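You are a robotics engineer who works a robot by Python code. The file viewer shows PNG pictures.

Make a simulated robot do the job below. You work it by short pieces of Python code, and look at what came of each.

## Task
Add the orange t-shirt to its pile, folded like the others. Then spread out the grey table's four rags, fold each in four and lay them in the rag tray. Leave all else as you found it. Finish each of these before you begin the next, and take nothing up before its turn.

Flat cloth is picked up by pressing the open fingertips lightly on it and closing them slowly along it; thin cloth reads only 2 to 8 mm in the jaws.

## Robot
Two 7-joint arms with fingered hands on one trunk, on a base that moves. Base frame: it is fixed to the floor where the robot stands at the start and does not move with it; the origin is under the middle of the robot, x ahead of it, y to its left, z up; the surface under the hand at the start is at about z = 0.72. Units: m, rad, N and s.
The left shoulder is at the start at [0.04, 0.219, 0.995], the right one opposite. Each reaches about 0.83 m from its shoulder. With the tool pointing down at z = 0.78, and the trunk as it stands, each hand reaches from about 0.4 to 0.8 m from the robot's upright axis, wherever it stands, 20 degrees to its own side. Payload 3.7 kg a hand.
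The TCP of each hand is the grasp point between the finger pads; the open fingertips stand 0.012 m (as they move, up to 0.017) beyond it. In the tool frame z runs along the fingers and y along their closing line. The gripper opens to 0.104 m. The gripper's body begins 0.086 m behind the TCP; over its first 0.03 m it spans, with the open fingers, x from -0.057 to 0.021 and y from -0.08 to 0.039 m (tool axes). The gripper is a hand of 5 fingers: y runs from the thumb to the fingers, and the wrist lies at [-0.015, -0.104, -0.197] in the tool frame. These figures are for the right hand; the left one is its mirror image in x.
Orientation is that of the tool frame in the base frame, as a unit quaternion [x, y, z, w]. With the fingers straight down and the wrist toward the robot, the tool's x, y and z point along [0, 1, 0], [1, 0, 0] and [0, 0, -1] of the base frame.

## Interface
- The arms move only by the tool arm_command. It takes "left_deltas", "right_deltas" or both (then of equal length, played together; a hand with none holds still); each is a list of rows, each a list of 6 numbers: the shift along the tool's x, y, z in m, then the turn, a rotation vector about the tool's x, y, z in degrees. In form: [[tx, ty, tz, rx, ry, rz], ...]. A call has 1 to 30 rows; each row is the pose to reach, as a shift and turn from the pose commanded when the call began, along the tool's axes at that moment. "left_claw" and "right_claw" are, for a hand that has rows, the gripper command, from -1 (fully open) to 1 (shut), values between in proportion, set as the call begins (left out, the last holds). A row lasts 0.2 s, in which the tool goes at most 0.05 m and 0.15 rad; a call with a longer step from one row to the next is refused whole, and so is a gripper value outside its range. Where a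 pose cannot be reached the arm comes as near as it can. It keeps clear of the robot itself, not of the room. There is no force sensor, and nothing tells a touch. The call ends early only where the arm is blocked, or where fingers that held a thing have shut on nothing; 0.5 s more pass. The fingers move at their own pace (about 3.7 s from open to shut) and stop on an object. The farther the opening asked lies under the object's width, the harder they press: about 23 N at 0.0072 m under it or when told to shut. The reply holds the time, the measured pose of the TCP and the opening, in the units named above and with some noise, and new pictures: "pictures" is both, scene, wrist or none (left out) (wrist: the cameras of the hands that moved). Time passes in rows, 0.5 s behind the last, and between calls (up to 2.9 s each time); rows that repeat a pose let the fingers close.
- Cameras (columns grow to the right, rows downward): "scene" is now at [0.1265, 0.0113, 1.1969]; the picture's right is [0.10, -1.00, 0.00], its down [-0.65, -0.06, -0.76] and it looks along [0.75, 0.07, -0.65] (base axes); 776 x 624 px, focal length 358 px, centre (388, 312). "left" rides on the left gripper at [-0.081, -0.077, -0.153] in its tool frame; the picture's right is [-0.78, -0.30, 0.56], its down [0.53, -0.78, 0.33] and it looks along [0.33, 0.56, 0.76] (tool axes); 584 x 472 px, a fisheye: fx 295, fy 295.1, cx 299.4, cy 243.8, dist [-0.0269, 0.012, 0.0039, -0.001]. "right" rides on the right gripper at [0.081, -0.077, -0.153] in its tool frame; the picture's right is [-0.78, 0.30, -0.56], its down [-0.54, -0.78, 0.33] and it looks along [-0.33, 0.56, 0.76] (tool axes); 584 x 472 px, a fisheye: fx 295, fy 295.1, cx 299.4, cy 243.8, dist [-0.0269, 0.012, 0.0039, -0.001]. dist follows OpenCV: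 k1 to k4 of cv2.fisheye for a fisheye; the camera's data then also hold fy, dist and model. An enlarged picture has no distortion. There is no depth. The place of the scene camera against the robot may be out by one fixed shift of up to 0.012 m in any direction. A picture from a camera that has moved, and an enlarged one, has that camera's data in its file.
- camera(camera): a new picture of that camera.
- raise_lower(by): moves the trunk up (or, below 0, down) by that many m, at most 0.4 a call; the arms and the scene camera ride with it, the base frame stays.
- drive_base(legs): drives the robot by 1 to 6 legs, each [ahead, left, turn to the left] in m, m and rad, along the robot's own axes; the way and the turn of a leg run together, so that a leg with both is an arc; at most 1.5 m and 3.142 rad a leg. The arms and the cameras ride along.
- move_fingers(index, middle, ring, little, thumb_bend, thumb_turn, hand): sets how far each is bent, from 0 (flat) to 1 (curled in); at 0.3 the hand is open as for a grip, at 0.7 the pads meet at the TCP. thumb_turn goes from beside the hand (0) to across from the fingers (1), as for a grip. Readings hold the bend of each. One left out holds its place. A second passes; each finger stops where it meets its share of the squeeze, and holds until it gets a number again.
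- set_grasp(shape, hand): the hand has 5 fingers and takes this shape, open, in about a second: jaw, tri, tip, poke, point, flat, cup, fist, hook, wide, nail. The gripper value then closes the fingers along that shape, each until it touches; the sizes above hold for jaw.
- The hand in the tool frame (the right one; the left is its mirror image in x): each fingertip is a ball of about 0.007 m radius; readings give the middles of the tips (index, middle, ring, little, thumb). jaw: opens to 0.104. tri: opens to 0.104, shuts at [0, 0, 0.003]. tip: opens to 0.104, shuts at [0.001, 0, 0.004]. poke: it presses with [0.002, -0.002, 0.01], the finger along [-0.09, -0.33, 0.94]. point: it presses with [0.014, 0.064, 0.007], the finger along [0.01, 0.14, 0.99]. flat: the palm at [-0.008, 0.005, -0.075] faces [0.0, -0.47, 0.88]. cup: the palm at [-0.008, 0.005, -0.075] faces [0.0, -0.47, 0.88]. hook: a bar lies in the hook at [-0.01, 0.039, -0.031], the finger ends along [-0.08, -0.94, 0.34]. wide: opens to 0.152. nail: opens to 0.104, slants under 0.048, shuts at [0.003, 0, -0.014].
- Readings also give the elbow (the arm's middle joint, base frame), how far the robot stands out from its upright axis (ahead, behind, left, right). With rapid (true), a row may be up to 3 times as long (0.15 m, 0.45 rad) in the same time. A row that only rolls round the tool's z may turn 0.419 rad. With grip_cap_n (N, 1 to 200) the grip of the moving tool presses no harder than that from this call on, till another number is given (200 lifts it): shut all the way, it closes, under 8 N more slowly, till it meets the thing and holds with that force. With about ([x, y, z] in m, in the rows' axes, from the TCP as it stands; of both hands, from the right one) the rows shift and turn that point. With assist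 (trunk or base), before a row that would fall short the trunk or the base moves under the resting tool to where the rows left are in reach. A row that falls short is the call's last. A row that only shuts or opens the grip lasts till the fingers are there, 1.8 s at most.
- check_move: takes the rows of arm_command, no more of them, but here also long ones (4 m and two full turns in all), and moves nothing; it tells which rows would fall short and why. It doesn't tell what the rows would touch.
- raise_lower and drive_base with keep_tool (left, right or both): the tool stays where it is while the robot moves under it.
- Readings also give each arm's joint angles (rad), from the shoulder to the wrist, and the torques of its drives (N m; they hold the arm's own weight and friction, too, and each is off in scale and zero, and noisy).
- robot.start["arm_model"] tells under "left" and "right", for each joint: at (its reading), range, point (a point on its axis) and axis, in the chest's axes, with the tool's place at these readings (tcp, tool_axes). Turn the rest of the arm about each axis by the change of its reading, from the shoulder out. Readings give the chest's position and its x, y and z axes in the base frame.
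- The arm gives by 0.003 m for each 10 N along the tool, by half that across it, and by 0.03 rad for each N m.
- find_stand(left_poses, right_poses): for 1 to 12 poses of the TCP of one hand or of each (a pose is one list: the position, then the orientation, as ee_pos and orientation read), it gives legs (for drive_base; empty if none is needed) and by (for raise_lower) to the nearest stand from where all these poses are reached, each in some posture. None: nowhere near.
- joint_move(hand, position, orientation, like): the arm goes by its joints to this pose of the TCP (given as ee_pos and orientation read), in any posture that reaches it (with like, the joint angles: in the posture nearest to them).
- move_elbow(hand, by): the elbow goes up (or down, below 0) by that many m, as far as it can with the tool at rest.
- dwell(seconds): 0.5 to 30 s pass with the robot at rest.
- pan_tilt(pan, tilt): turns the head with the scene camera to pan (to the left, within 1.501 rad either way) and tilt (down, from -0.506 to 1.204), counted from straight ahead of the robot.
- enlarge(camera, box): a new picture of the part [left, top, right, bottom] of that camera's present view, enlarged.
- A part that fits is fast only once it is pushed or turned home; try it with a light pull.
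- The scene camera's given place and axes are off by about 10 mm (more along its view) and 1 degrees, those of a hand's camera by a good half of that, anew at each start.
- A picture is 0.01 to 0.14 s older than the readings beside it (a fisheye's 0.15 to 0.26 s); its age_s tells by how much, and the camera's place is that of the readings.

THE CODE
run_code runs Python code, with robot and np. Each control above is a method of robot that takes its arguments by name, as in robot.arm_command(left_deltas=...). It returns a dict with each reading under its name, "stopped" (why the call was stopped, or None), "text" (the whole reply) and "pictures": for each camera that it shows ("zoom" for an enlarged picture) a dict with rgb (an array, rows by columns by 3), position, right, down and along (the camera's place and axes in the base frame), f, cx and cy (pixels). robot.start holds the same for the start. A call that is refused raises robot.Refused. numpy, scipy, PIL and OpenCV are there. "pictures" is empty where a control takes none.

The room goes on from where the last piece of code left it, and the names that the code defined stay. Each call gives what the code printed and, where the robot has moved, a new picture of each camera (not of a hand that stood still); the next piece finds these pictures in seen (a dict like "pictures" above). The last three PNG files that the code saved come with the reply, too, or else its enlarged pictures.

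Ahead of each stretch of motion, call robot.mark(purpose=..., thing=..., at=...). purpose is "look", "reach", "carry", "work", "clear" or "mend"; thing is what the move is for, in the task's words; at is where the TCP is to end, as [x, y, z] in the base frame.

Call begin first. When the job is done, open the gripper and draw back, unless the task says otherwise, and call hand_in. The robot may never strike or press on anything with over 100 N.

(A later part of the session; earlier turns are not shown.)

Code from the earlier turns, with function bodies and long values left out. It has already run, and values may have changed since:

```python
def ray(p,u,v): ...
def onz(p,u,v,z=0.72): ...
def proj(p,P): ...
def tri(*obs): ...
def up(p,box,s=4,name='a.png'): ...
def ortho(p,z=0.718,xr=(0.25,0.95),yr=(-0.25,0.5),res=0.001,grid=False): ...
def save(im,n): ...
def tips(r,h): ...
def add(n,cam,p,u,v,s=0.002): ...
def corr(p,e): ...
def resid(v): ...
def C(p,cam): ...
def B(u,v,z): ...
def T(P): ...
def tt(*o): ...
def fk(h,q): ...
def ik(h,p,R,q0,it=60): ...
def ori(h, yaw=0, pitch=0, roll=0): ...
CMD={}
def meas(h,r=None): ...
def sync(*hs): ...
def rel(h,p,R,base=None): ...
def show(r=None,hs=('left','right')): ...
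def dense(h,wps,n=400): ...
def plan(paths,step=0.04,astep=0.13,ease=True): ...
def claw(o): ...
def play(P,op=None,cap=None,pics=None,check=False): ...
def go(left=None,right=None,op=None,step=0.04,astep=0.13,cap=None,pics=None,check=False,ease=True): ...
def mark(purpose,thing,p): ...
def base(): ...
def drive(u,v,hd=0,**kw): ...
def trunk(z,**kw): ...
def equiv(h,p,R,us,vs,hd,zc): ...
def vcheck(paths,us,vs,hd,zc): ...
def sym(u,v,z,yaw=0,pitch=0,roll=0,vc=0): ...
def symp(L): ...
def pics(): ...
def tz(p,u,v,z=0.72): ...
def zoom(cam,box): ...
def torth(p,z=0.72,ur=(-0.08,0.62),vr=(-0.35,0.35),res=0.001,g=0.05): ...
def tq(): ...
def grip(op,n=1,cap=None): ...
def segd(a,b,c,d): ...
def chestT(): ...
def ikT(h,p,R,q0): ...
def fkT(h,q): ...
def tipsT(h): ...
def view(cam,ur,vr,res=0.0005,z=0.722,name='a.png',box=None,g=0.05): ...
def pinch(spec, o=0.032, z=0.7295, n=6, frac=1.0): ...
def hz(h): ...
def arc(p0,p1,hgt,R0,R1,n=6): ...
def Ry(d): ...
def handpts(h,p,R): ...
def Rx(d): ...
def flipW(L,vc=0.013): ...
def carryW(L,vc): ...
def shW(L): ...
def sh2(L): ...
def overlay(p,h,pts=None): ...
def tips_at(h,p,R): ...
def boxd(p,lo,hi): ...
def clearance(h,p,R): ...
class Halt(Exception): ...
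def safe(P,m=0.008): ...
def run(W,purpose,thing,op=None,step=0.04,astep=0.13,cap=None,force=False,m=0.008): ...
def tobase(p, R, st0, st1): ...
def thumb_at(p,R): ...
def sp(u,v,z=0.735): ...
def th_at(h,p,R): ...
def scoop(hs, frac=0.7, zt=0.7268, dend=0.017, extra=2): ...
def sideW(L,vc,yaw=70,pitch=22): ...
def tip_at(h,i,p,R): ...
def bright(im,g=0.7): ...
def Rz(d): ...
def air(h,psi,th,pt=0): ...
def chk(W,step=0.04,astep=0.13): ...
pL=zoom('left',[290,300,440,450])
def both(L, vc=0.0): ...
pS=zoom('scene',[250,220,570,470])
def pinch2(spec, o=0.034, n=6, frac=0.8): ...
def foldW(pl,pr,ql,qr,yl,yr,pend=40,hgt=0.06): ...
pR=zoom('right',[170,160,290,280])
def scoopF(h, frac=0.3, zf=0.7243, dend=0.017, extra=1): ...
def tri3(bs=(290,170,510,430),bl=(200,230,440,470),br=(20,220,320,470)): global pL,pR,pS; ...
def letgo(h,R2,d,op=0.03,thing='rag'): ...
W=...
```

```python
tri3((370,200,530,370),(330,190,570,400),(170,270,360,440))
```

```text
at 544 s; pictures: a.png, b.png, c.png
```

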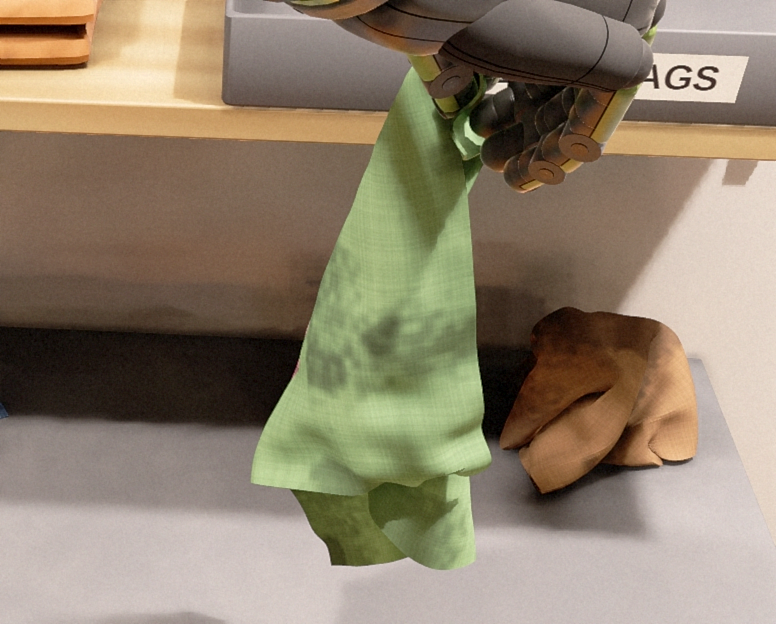

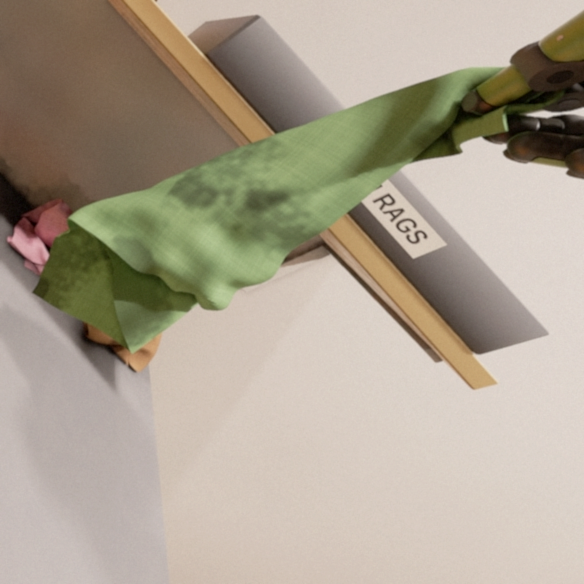

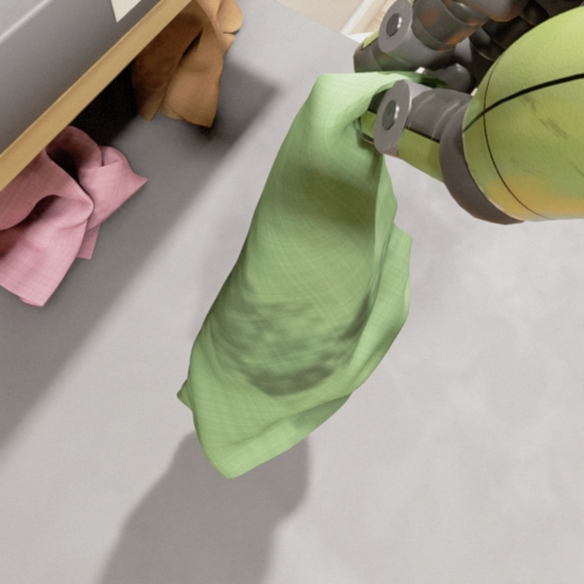

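```python
print('A SL',tt((pS,490,468),(pL,222,306)));print('A SR',tt((pS,490,468),(pR,411,238)));print('A LR',tt((pL,222,306),(pR,411,238)))
print('fold SL',tt((pS,252,483),(pL,69,217)),'SR',tt((pS,252,483),(pR,230,478)))
print('tip SL',tt((pS,330,565),(pL,33,291)),'SR',tt((pS,330,565),(pR,177,396)))
print('b2 SL',tt((pS,473,563),(pL,130,352)))
print('mid',tt((pS,370,492),(pL,110,252)))
```

```text
A SL (array([ 0.2554, -0.0828,  0.9301]), array([0.005, 0.005]))
A SR (array([ 0.2601, -0.0944,  0.9245]), array([0.0069, 0.0069]))
A LR (array([ 0.264 , -0.0916,  0.9324]), array([0.0072, 0.0072]))
fold SL (array([0.2865, 0.0155, 0.8805]), array([0.0012, 0.0012])) SR (array([0.286 , 0.0105, 0.8807]), array([0.004, 0.004]))
tip SL (array([ 0.3148, -0.0317,  0.7949]), array([0.0008, 0.0008])) SR (array([ 0.3499, -0.029 ,  0.7576]), array([0.0066, 0.0066]))
b2 SL (array([ 0.2674, -0.0921,  0.8537]), array([0.0007, 0.0007]))
mid (array([ 0.2906, -0.0346,  0.8814]), array([0.0092, 0.0092]))
at 544 s; pictures: none, as the robot has not moved
```

```python
am=robot.start['arm_model']
print({k:(v if k!='joints' else None) for k,v in am['right'].items()} if isinstance(am['right'],dict) else am['right'])
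def okW(W):
    P=plan(W,0.045,0.14);n=len(next(iter(P.values())))
    rr=robot.check_move(**{h+'_deltas':[rel(h,*x) for x in (P[h] if n<=30 else P[h][(n-1)%2::2])] for h in P})
    return 'every row' in rr['text']
for p in [(0.27,-0.06,1.10),(0.27,-0.16,1.10),(0.3,-0.24,1.12)]:
    for th in (30,55,80):
        print(p,th,[ps for ps in (90,100,110,120,130,140,150) if okW({'right':[(p,air('right',ps,th,12))]})])
```

```text
{'at': [1.57656, 0.57404, -1.15977, 1.99753, -2.04657, 1.8031, -1.88688], 'range': [[-1.15192, 2.96706], [-0.40143, 2.56563], [-2.56563, 2.56563], [0.03491, 2.51327], [-2.86234, 2.86234], [-2.00713, 2.00713], [-3.00197, 3.00197]], 'point': [[0.0384, -0.1515, 0.0005], [0.0384, -0.22, 0.0005], [0.1183, -0.2717, 0.001], [0.3146, -0.3769, 0.0104], [0.3437, -0.2937, 0.048], [0.3641, -0.1095, 0.1208], [0.3972, -0.1095, 0.0768]], 'axis': [[0.0, -1.0, -0.0009], [0.0075, 0.0009, -1.0], [0.8397, -0.543, 0.0058], [-0.2238, -0.3363, 0.9148], [0.1029, 0.9252, 0.3653], [-0.7591, 0.3103, -0.5723], [0.6019, -0.0005, -0.7986]], 'slides': [False, False, False, False, False, False, False], 'tcp': [0.4686, -0.0946, -0.0765], 'tool_axes': [[-0.0001, 1.0, -0.0007], [1.0, 0.0001, 0.0001], [0.0001, -0.0007, -1.0]]}
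(0.27, -0.06, 1.1) 30 [90, 100, 110]
(0.27, -0.06, 1.1) 55 []
(0.27, -0.06, 1.1) 80 []
(0.27, -0.16, 1.1) 30 [90, 100, 110, 120]
(0.27, -0.16, 1.1) 55 []
(0.27, -0.16, 1.1) 80 []
(0.3, -0.24, 1.12) 30 [90, 100, 110, 120]
(0.3, -0.24, 1.12) 55 [90]
(0.3, -0.24, 1.12) 80 []
at 544 s; pictures: scene
```

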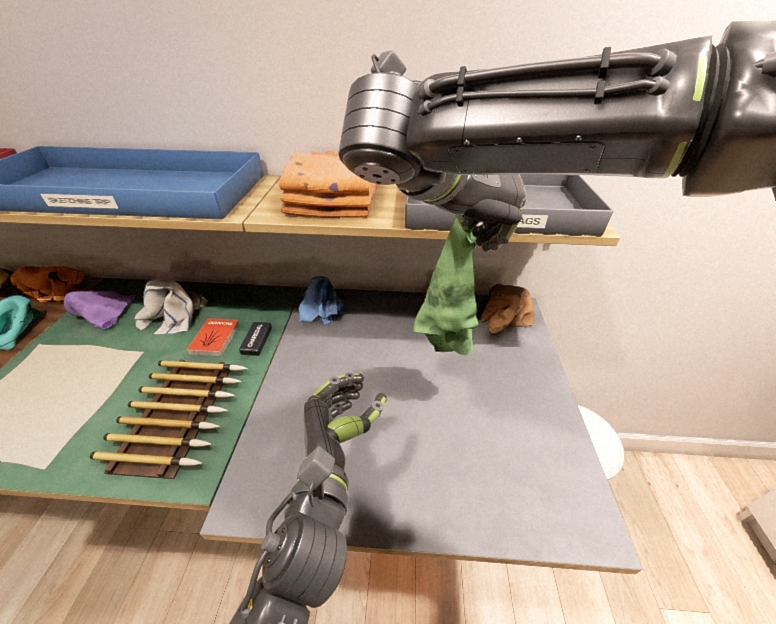

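```python
for p in [(0.25,-0.07,0.93),(0.25,-0.16,0.93),(0.27,-0.24,0.95)]:
    for th in (60,80,100):
        print(p,th,[ps for ps in (70,80,90,100,110,120,130,140) if okW({'left':[(p,air('left',ps,th,0))]})])
```

```text
(0.25, -0.07, 0.93) 60 [70, 80]
(0.25, -0.07, 0.93) 80 [70, 80]
(0.25, -0.07, 0.93) 100 []
(0.25, -0.16, 0.93) 60 []
(0.25, -0.16, 0.93) 80 []
(0.25, -0.16, 0.93) 100 []
(0.27, -0.24, 0.95) 60 []
(0.27, -0.24, 0.95) 80 []
(0.27, -0.24, 0.95) 100 []
at 544 s; pictures: scene
```

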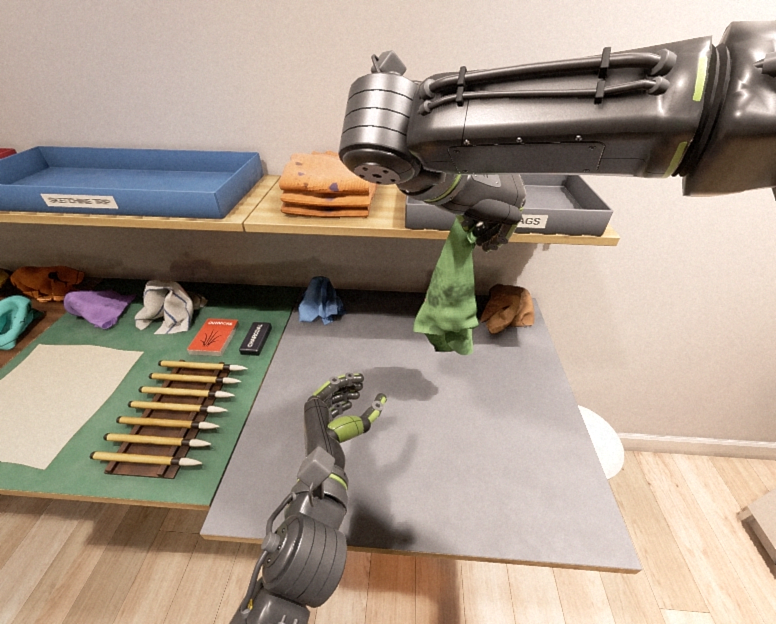

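```python
for u,v in [(0.27,0.0),(0.27,0.06),(0.27,0.12),(0.22,0.06)]:
    for th in (0,15,30):
        print('R',(u,v),th,[ps for ps in (80,90,100,110,120,130) if okW({'right':[((u,v,1.10),air('right',ps,th,12))]})])
    for th in (60,80):
        print('L',(u,v),th,[ps for ps in (80,90,100,110,120,130) if okW({'left':[((u-0.08,v+0.02,0.92),air('left',80,th,0)),((u-0.03,v,0.93),air('left',ps,th,0))]})])
```

```text
R (0.27, 0.0) 0 []
R (0.27, 0.0) 15 [80]
R (0.27, 0.0) 30 [80, 90]
L (0.27, 0.0) 60 [80]
L (0.27, 0.0) 80 [80, 90]
R (0.27, 0.06) 0 []
R (0.27, 0.06) 15 []
R (0.27, 0.06) 30 [80]
L (0.27, 0.06) 60 [80, 90]
L (0.27, 0.06) 80 [80, 90, 100]
R (0.27, 0.12) 0 []
R (0.27, 0.12) 15 []
R (0.27, 0.12) 30 []
L (0.27, 0.12) 60 [80, 90, 100]
L (0.27, 0.12) 80 [80, 90, 100, 110]
R (0.22, 0.06) 0 []
R (0.22, 0.06) 15 []
R (0.22, 0.06) 30 [80]
L (0.22, 0.06) 60 [80]
L (0.22, 0.06) 80 [80, 90, 100]
at 544 s; pictures: scene
```

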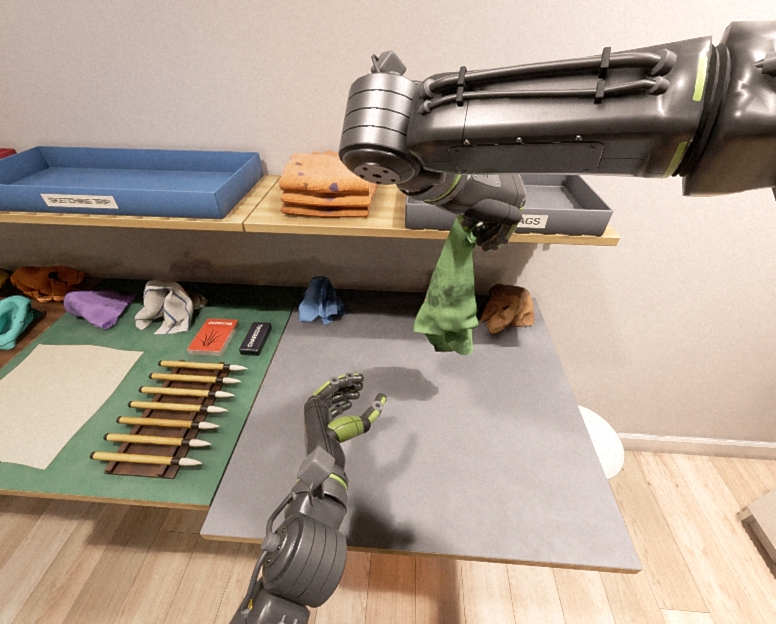

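```python
W={'right':[((0.24,-0.05,1.12),air('right',25,30,12))],
   'left':[((0.195,0.08,0.835),air('left',35,78,0))]}
run(W,'mend','green rag',step=0.025,astep=0.1);show()
tri3((340,200,540,420),(200,200,520,460),(120,240,360,450))
```

```text
left p [0.1953 0.0786 0.8349] err [ 0.3 -1.4 -0.1] ang 0.5 open 0.0304 q [-0.003, 0.414, -0.55, 2.053, -0.421, -0.553, 2.213] elb [-0.2331  0.3539  0.811 ]
right p [ 0.2392 -0.0494  1.12  ] err [-0.8  0.6  0. ] ang 0.3 open 0.0 q [2.211, 0.569, -1.787, 1.953, 1.159, -1.342, 2.129] elb [-0.0261 -0.3566  1.2678]
t 547.0 stopped None chest [-0.2893  0.0172  1.105 ]
at 548 s; pictures: scene, right, left, a.png, b.png, c.png
```

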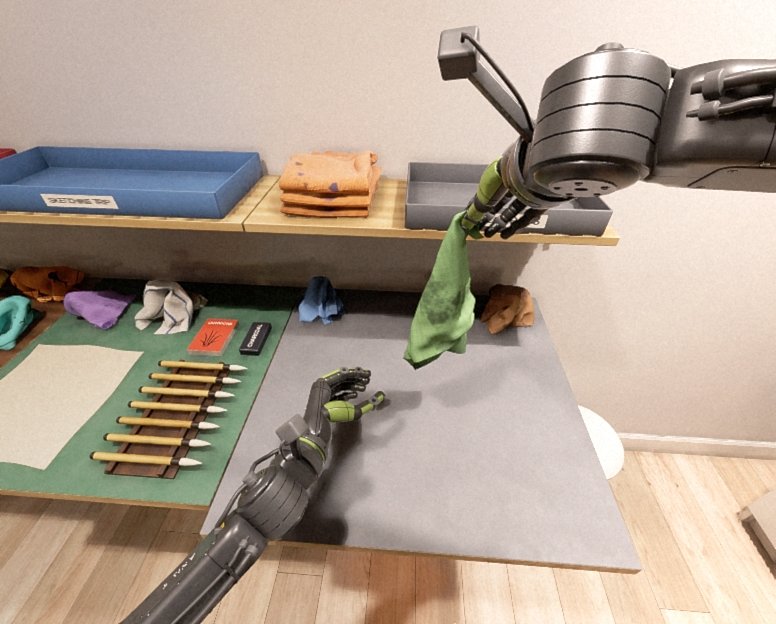

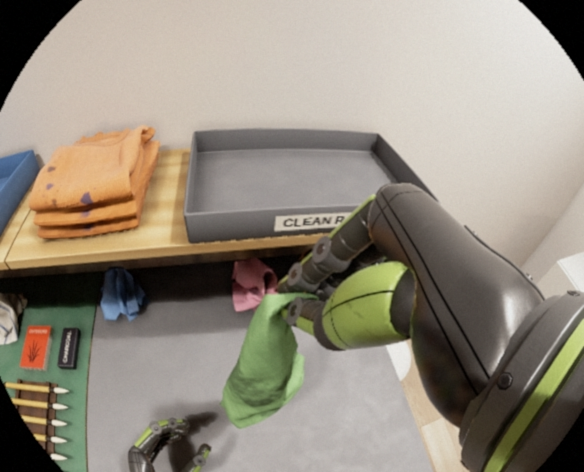

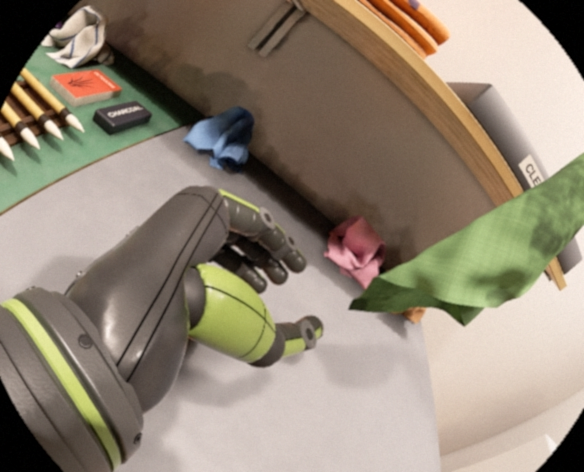

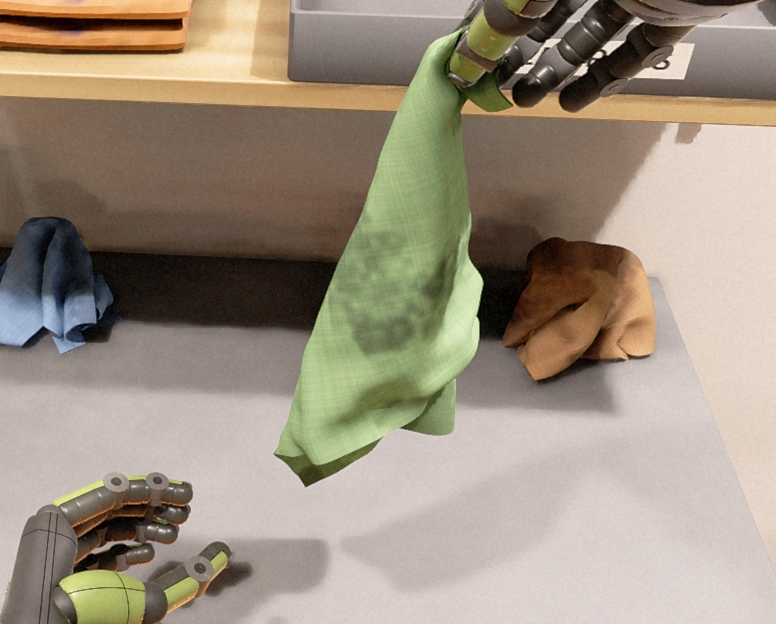

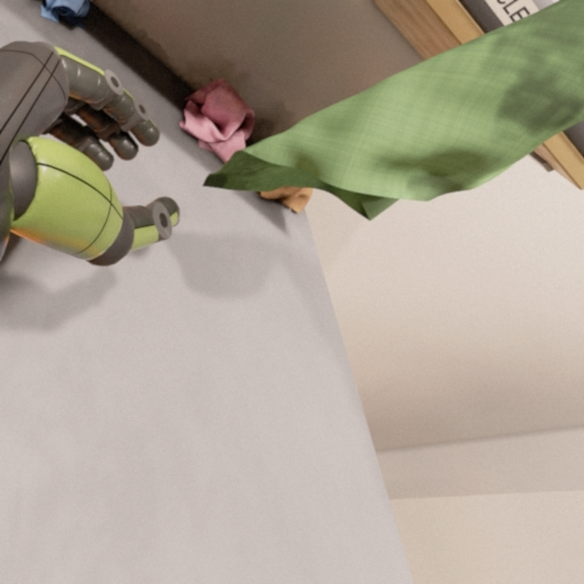

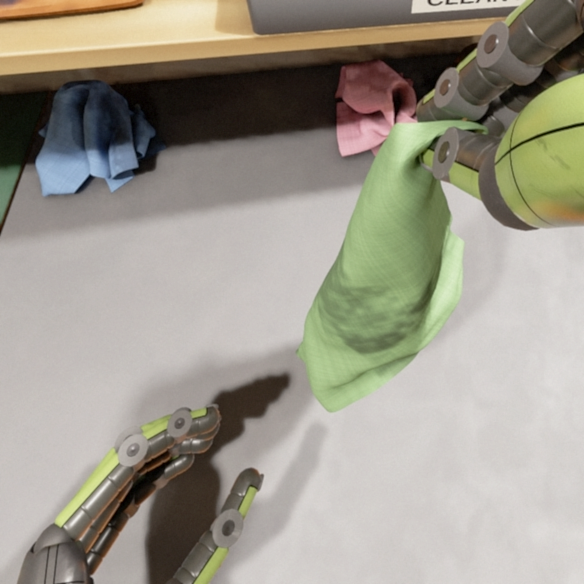

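```python
print('tip SL',tt((pS,305,487),(pL,203,185)))
print('k SL',tt((pS,275,454),(pL,238,152)),'SR',tt((pS,275,454),(pR,297,352)))
print('fold SR',tt((pS,312,463),(pR,330,412)))
print('b2',tt((pS,453,433),(pL,370,220)))
print(tipsT('left'))
```

```text
tip SL (array([0.2567, 0.0143, 0.8079]), array([0.0004, 0.0004]))
k SL (array([0.236 , 0.034 , 0.8598]), array([0.0002, 0.0002])) SR (array([0.2458, 0.0303, 0.8484]), array([0.0039, 0.0039]))
fold SR (array([0.2001, 0.0096, 0.8938]), array([0.0037, 0.0037]))
b2 (array([ 0.2371, -0.0675,  0.8855]), array([0.0003, 0.0003]))
[[0.2169 0.0869 0.84  ]
 [0.2136 0.09   0.8224]
 [0.2098 0.0958 0.8078]
 [0.2041 0.109  0.7966]
 [0.1781 0.0621 0.8341]]
at 548 s; pictures: none, as the robot has not moved
```

```python
Rg=air('left',18,78,0)
run({'left':[((0.232,0.066,0.83),air('left',22,78,0)),((0.2445,0.03,0.829),Rg),((0.2494,0.008,0.828),Rg)]},'mend','green rag',step=0.02,astep=0.1);show(hs=('left',))
pS=zoom('scene',[350,310,470,410]);save(bright(pS['rgb'],0.85),'a.png')
pL=zoom('left',[230,220,400,380]);save(bright(pL['rgb'],0.85),'b.png')
```

```text
left p [0.25   0.0072 0.8287] err [ 0.6 -0.8  0.7] ang 0.5 open 0.0304 q [0.412, 0.469, -0.836, 1.728, -0.11, -0.332, 2.178] elb [-0.1218  0.3665  0.8451]
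t 553.1 stopped None chest [-0.2884  0.0172  1.1042]
at 553 s; pictures: scene, left, a.png, b.png
```

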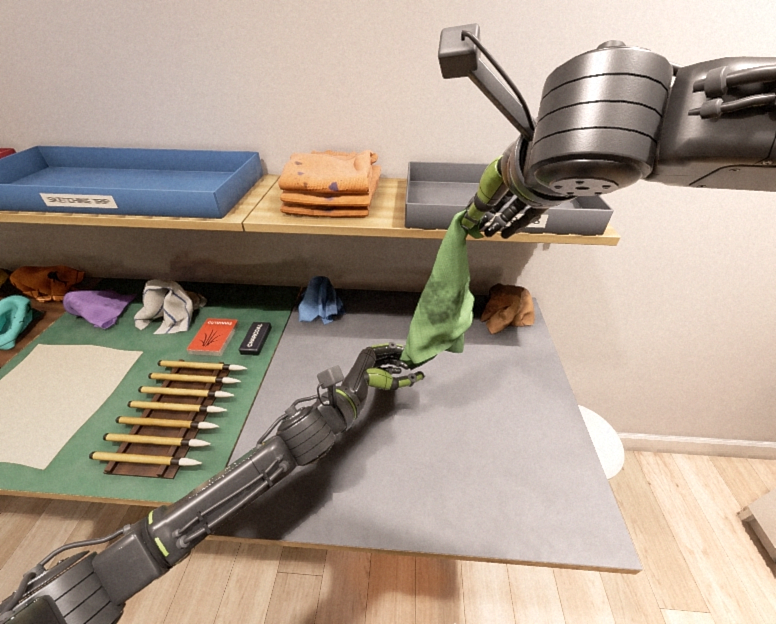

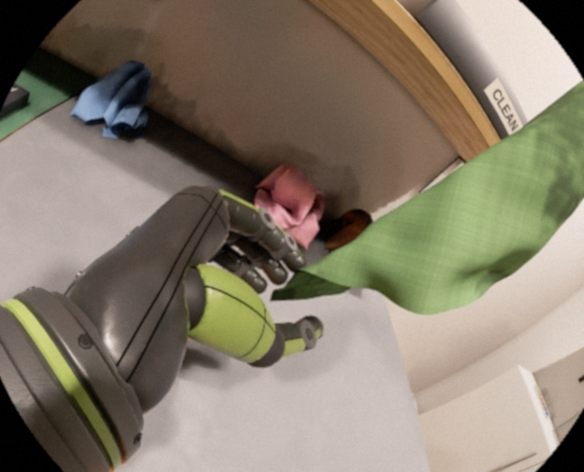

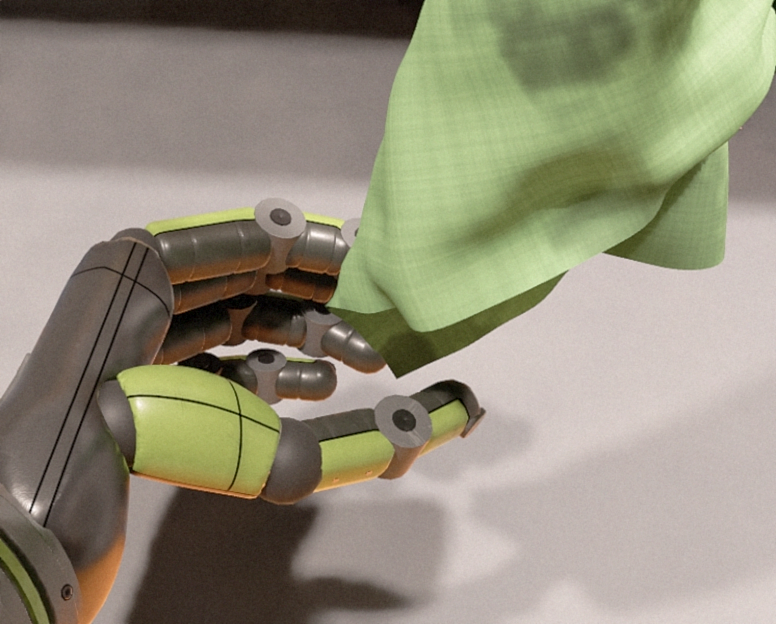

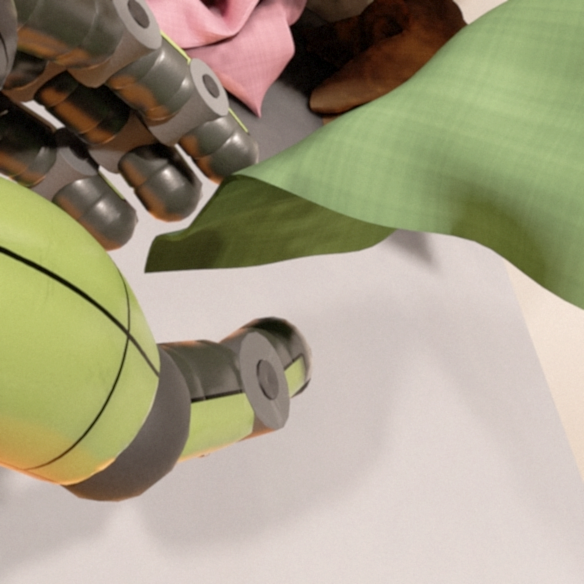

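```python
rr=play({'left':[CMD['left']]},{'left':0},cap=10);print(rr['left_opening'],rr['left_fingertips'])
f=np.array(rr['left_fingertips'])
if f[4,1]<-0.004:
    W={'left':[((0.225,0.085,0.875),air('left',14,52,4)),((0.17,0.14,0.975),air('left',-10,20,10))],
       'right':[((0.215,-0.09,1.075),air('right',10,26,11)),((0.17,-0.145,0.975),air('right',-10,20,10))]}
    run(W,'mend','green rag',step=0.03,astep=0.11);show()
    tri3((250,230,600,470),(100,170,480,470),(100,170,480,470))
```

```text
0.0 [[-0.0069, 0.0042, 0.0037], [0.0108, 0.0016, 0.0045], [0.0277, 0.0003, -0.0006], [0.043, 0.0017, -0.0122], [0.0004, -0.0085, 0.0044]]
left p [0.1697 0.1396 0.9744] err [-0.3 -0.4 -0.6] ang 0.3 open 0.0 q [1.311, 1.021, -1.155, 2.262, 0.986, -1.15, 1.258] elb [-0.072   0.4972  1.0669]
right p [ 0.1686 -0.1447  0.9746] err [-1.4  0.3 -0.4] ang 0.1 open 0.0 q [2.028, 1.152, -1.981, 2.25, 1.093, -0.78, 1.325] elb [-0.1174 -0.4846  1.163 ]
t 557.6 stopped None chest [-0.2889  0.0172  1.1052]
at 558 s; pictures: scene, right, left, a.png, b.png, c.png
```

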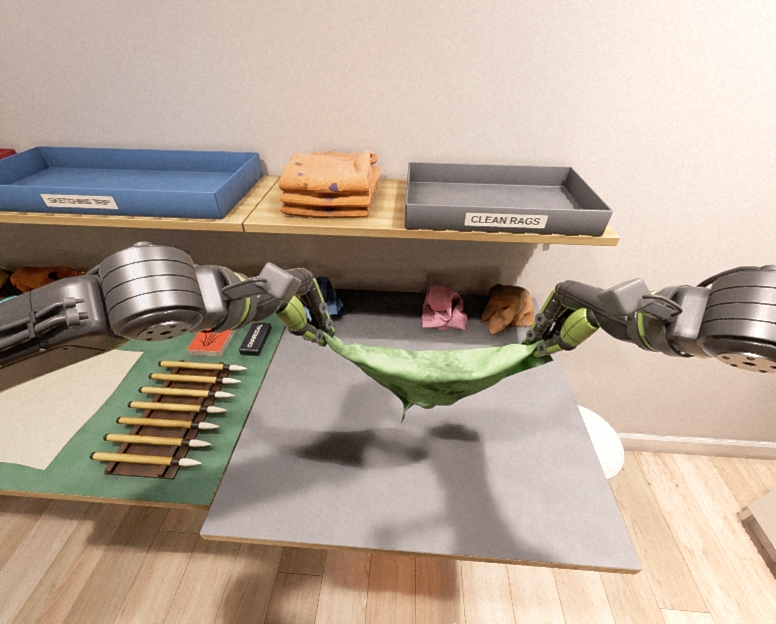

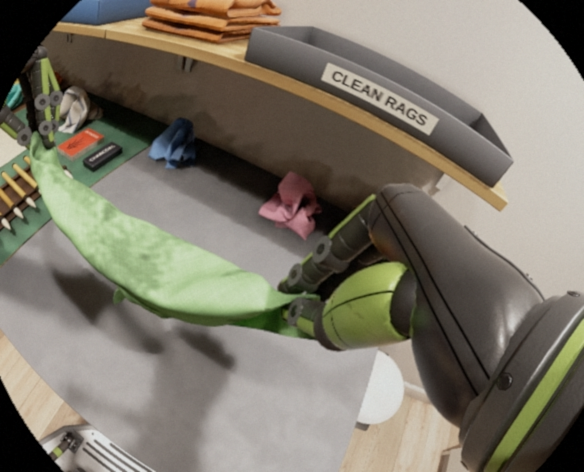

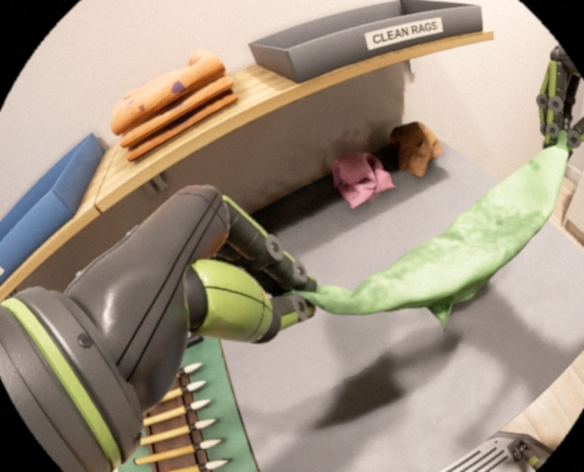

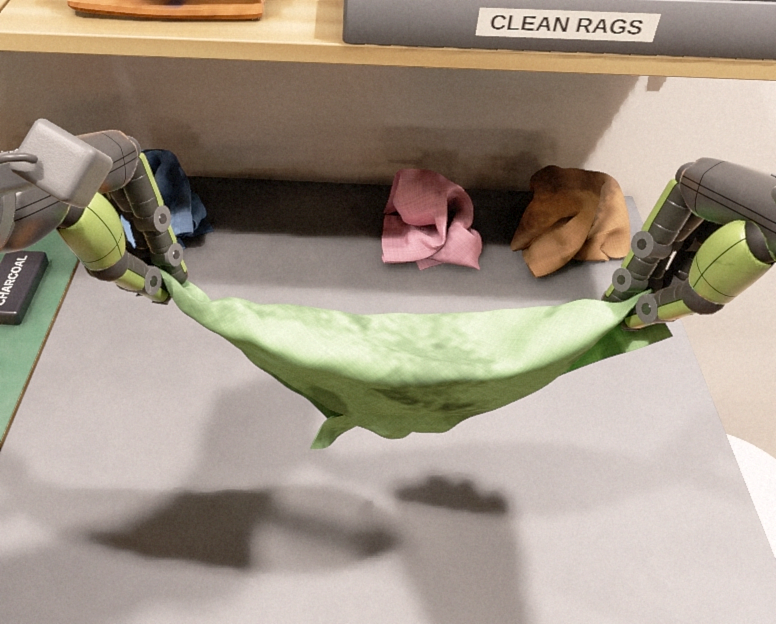

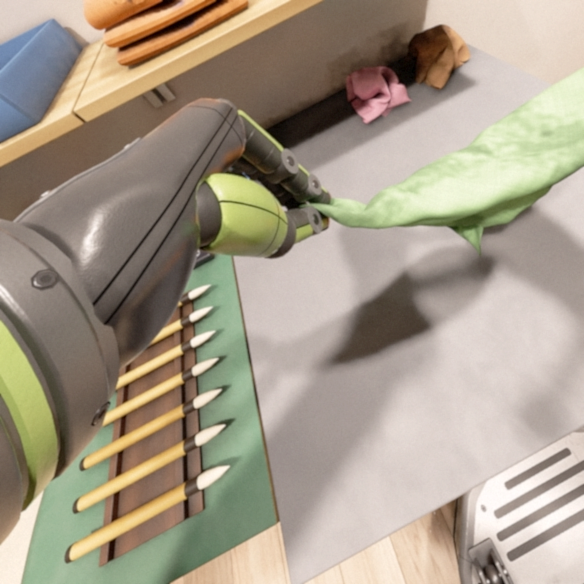

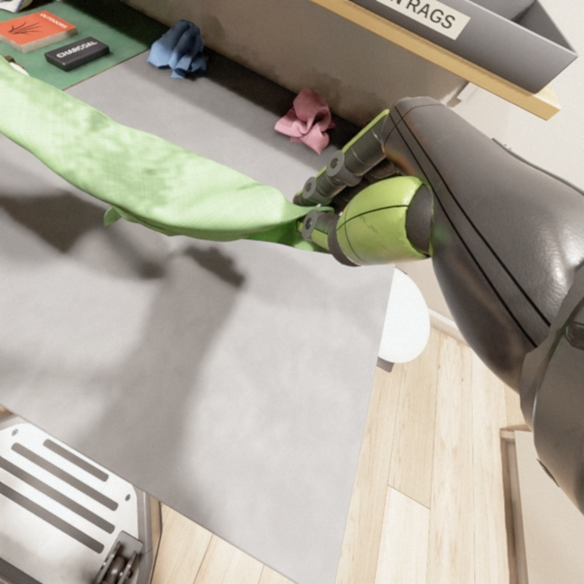

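```python
print('C',tt((pS,312,448),(pL,480,256)),tt((pS,312,448),(pR,106,224)))
print('sag',tt((pS,400,437),(pL,505,225)))
```

```text
C (array([0.1205, 0.0429, 0.8804]), array([0.0001, 0.0001])) (array([0.1537, 0.0386, 0.8163]), array([0.0104, 0.0104]))
sag (array([ 0.1446, -0.01  ,  0.8535]), array([0.0081, 0.0081]))
at 558 s; pictures: none, as the robot has not moved
```

```python
tri3((370,350,500,450),(390,240,520,350),(80,230,240,350))
```

```text
at 559 s; pictures: a.png, b.png, c.png
```

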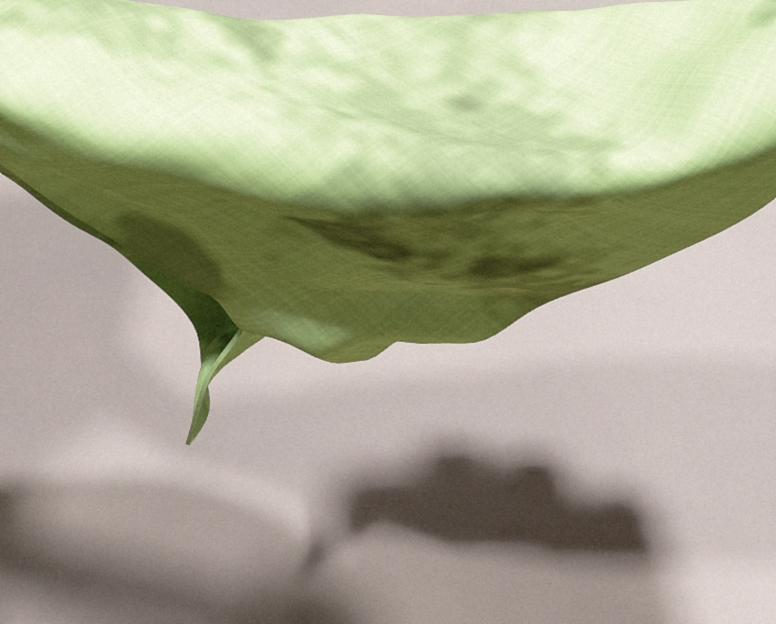

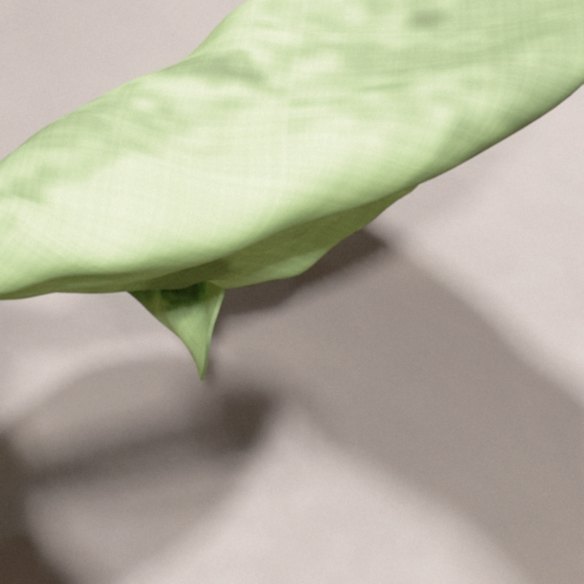

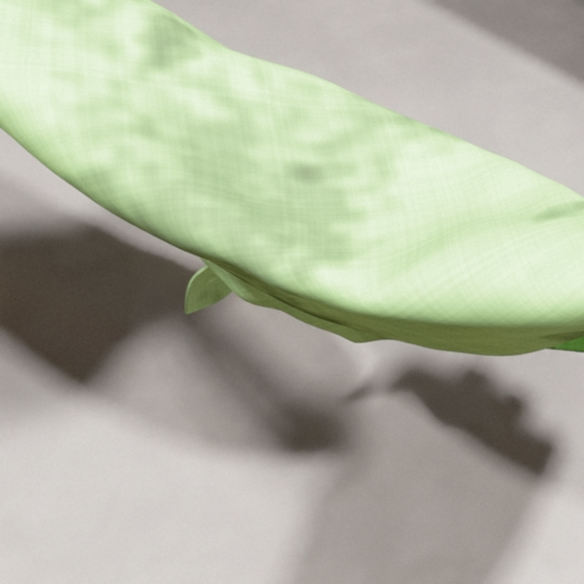

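```python
print('C',tt((pS,188,444),(pL,202,380)),tt((pS,188,444),(pR,186,313)),tt((pL,202,380),(pR,186,313)))
print('lobe',tt((pS,345,362),(pL,298,274)),tt((pS,345,362),(pR,265,305)))
print(T(pL['position']),T(pR['position']),T(pS['position']))
```

```text
C (array([0.1408, 0.0274, 0.8222]), array([0.0012, 0.0012])) (array([0.1414, 0.0267, 0.8232]), array([0.0003, 0.0003])) (array([0.1412, 0.028 , 0.821 ]), array([0.0009, 0.0009]))
lobe (array([ 0.1489, -0.0106,  0.8488]), array([0.0026, 0.0026])) (array([ 0.1457, -0.0107,  0.8592]), array([0.0015, 0.0015]))
[0.0641 0.1281 1.1307] [ 0.0696 -0.1334  1.1277] [-0.173   0.0289  1.3141]
at 559 s; pictures: none, as the robot has not moved
```

```python
L=[((0.13,0.135,0.93),(0.135,-0.15,0.93),19,10),((0.135,0.135,0.875),(0.145,-0.15,0.875),18,10),((0.19,0.137,0.83),(0.22,-0.146,0.83),16,8),((0.25,0.14,0.79),(0.305,-0.14,0.785),14,7),((0.30,0.143,0.765),(0.372,-0.133,0.752),12,6)]
W={'left':[(a,air('left',-10,th,pt)) for a,b,th,pt in L],'right':[(b,air('right',-10,th,pt)) for a,b,th,pt in L]}
run(W,'mend','green rag',step=0.03,astep=0.1);show()
view('scene',(0.08,0.44),(-0.2,0.2),name='a.png');
```

```text
left p [0.2999 0.1427 0.7643] err [-0.1 -0.3 -0.7] ang 0.7 open 0.0 q [1.121, 0.696, -1.433, 1.555, 0.744, -0.747, 1.025] elb [-0.0183  0.4243  0.997 ]
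right p [ 0.3718 -0.132   0.7522] err [-0.2  1.   0.2] ang 0.2 open 0.0 q [1.545, 0.466, -2.187, 1.138, 1.281, -0.269, 0.993] elb [ 0.0396 -0.3308  1.087 ]
t 562.0 stopped None chest [-0.2871  0.0176  1.1053]
at 562 s; pictures: scene, right, left, a.png
```

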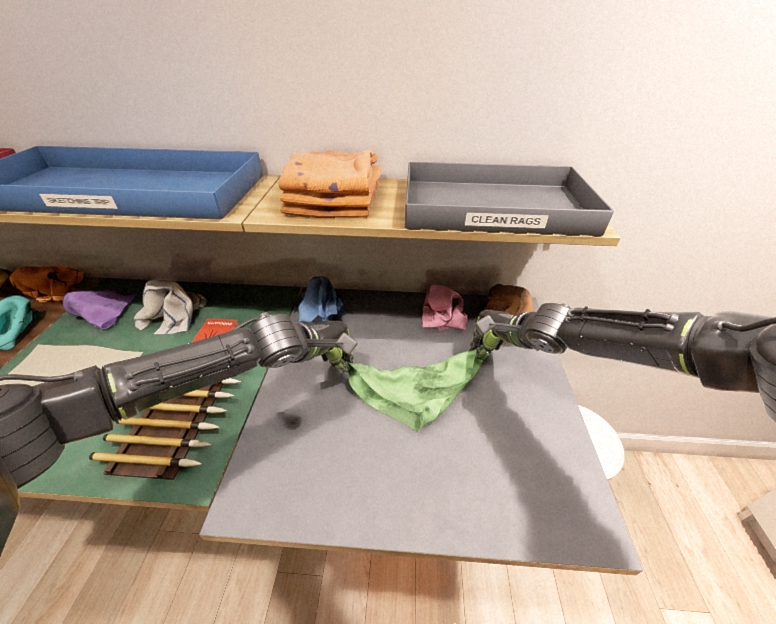

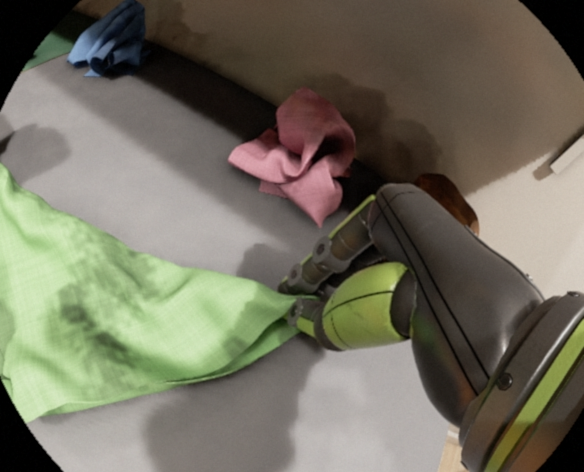

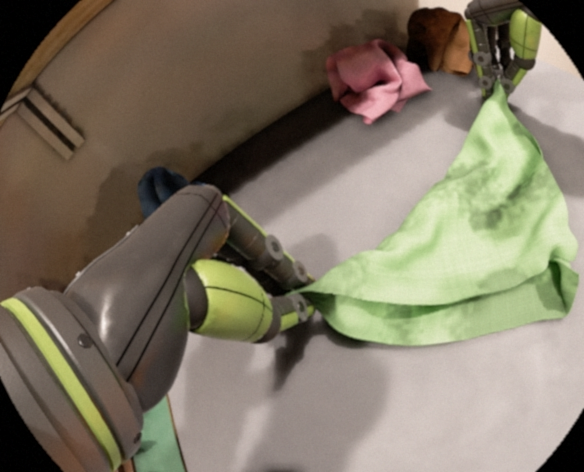

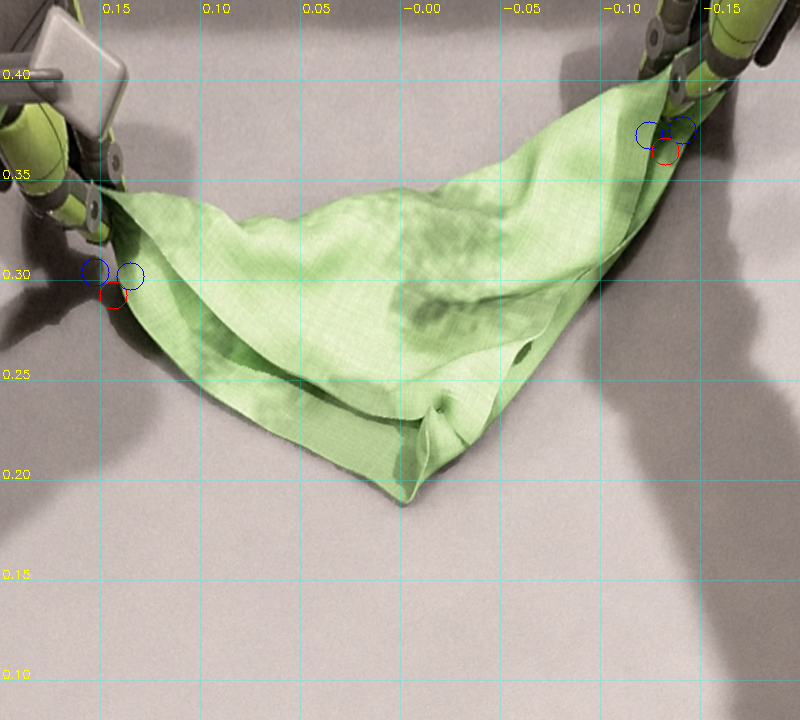

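```python
tri3((385,385,465,445),(480,220,584,340),(0,330,130,440))
```

```text
at 562 s; pictures: a.png, b.png, c.png
```

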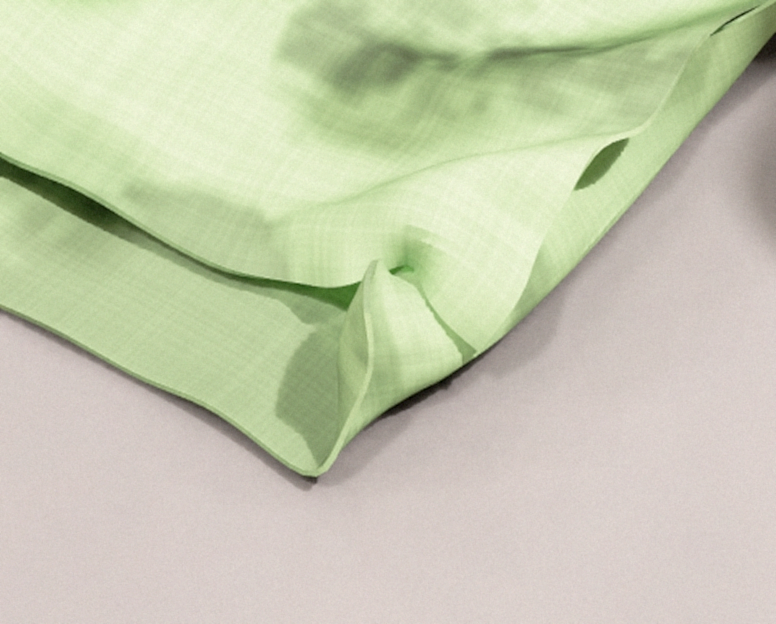

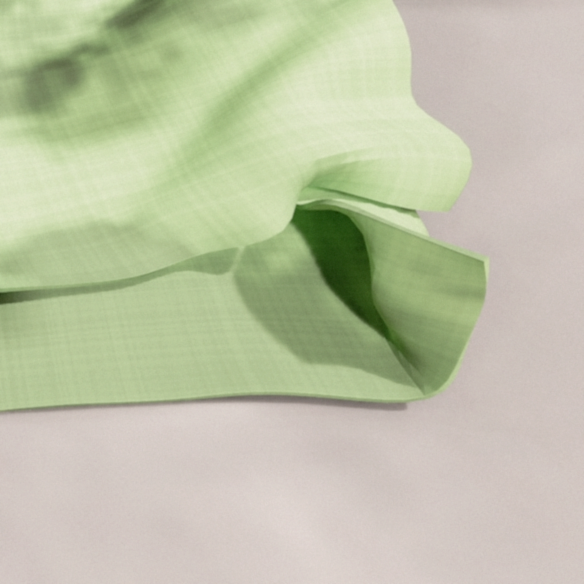

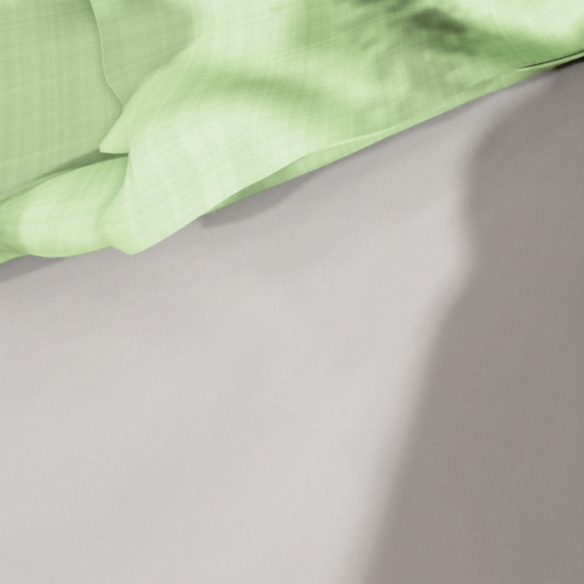

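```python
print('tip',tt((pS,376,261),(pL,488,260)))
print('foot',tt((pS,316,476),(pL,425,400)))
print('toplayer notch',tt((pS,405,270),(pL,298,205)))
print('top corner',tt((pS,475,353),(pL,447,210)),tt((pS,475,353),(pR,132,254)))
```

```text
tip (array([ 0.2036, -0.009 ,  0.7638]), array([0.0047, 0.0047]))
foot (array([ 0.1877, -0.0031,  0.7221]), array([0.0009, 0.0009]))
toplayer notch (array([ 0.2266, -0.0188,  0.7311]), array([0.0023, 0.0023]))
top corner (array([ 0.211 , -0.0333,  0.7312]), array([0.0002, 0.0002])) (array([ 0.2123, -0.0349,  0.7285]), array([0.0013, 0.0013]))
at 562 s; pictures: none, as the robot has not moved
```

```python
letgo('right',air('right',-10,8,5),(0.012,-0.03,0.02),0.03,'green rag')
Rg=ori('right',68,2)
run({'right':[((0.34,-0.14,0.81),ori('right',25,4)),((0.24,-0.04,0.815),ori('right',58,2)),((0.2,-0.008,0.79),Rg)]},'mend','green rag',step=0.035,astep=0.12);show()
tri3((370,360,490,450),(440,180,584,360),(200,230,400,420))
```

```text
left p [0.3003 0.1427 0.7645] err [ 0.3 -0.3 -0.5] ang 0.7 open 0.0 q [1.119, 0.695, -1.433, 1.552, 0.744, -0.747, 1.025] elb [-0.0172  0.4234  0.997 ]
right p [ 0.199  -0.0074  0.7903] err [-1.   0.6  0.3] ang 0.3 open 0.0288 q [1.621, 0.517, -2.04, 1.642, 1.695, -0.449, -0.164] elb [ 0.0342 -0.3443  1.1119]
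t 567.0 stopped None chest [-0.2873  0.0179  1.1056]
at 567 s; pictures: scene, right, a.png, b.png, c.png
```

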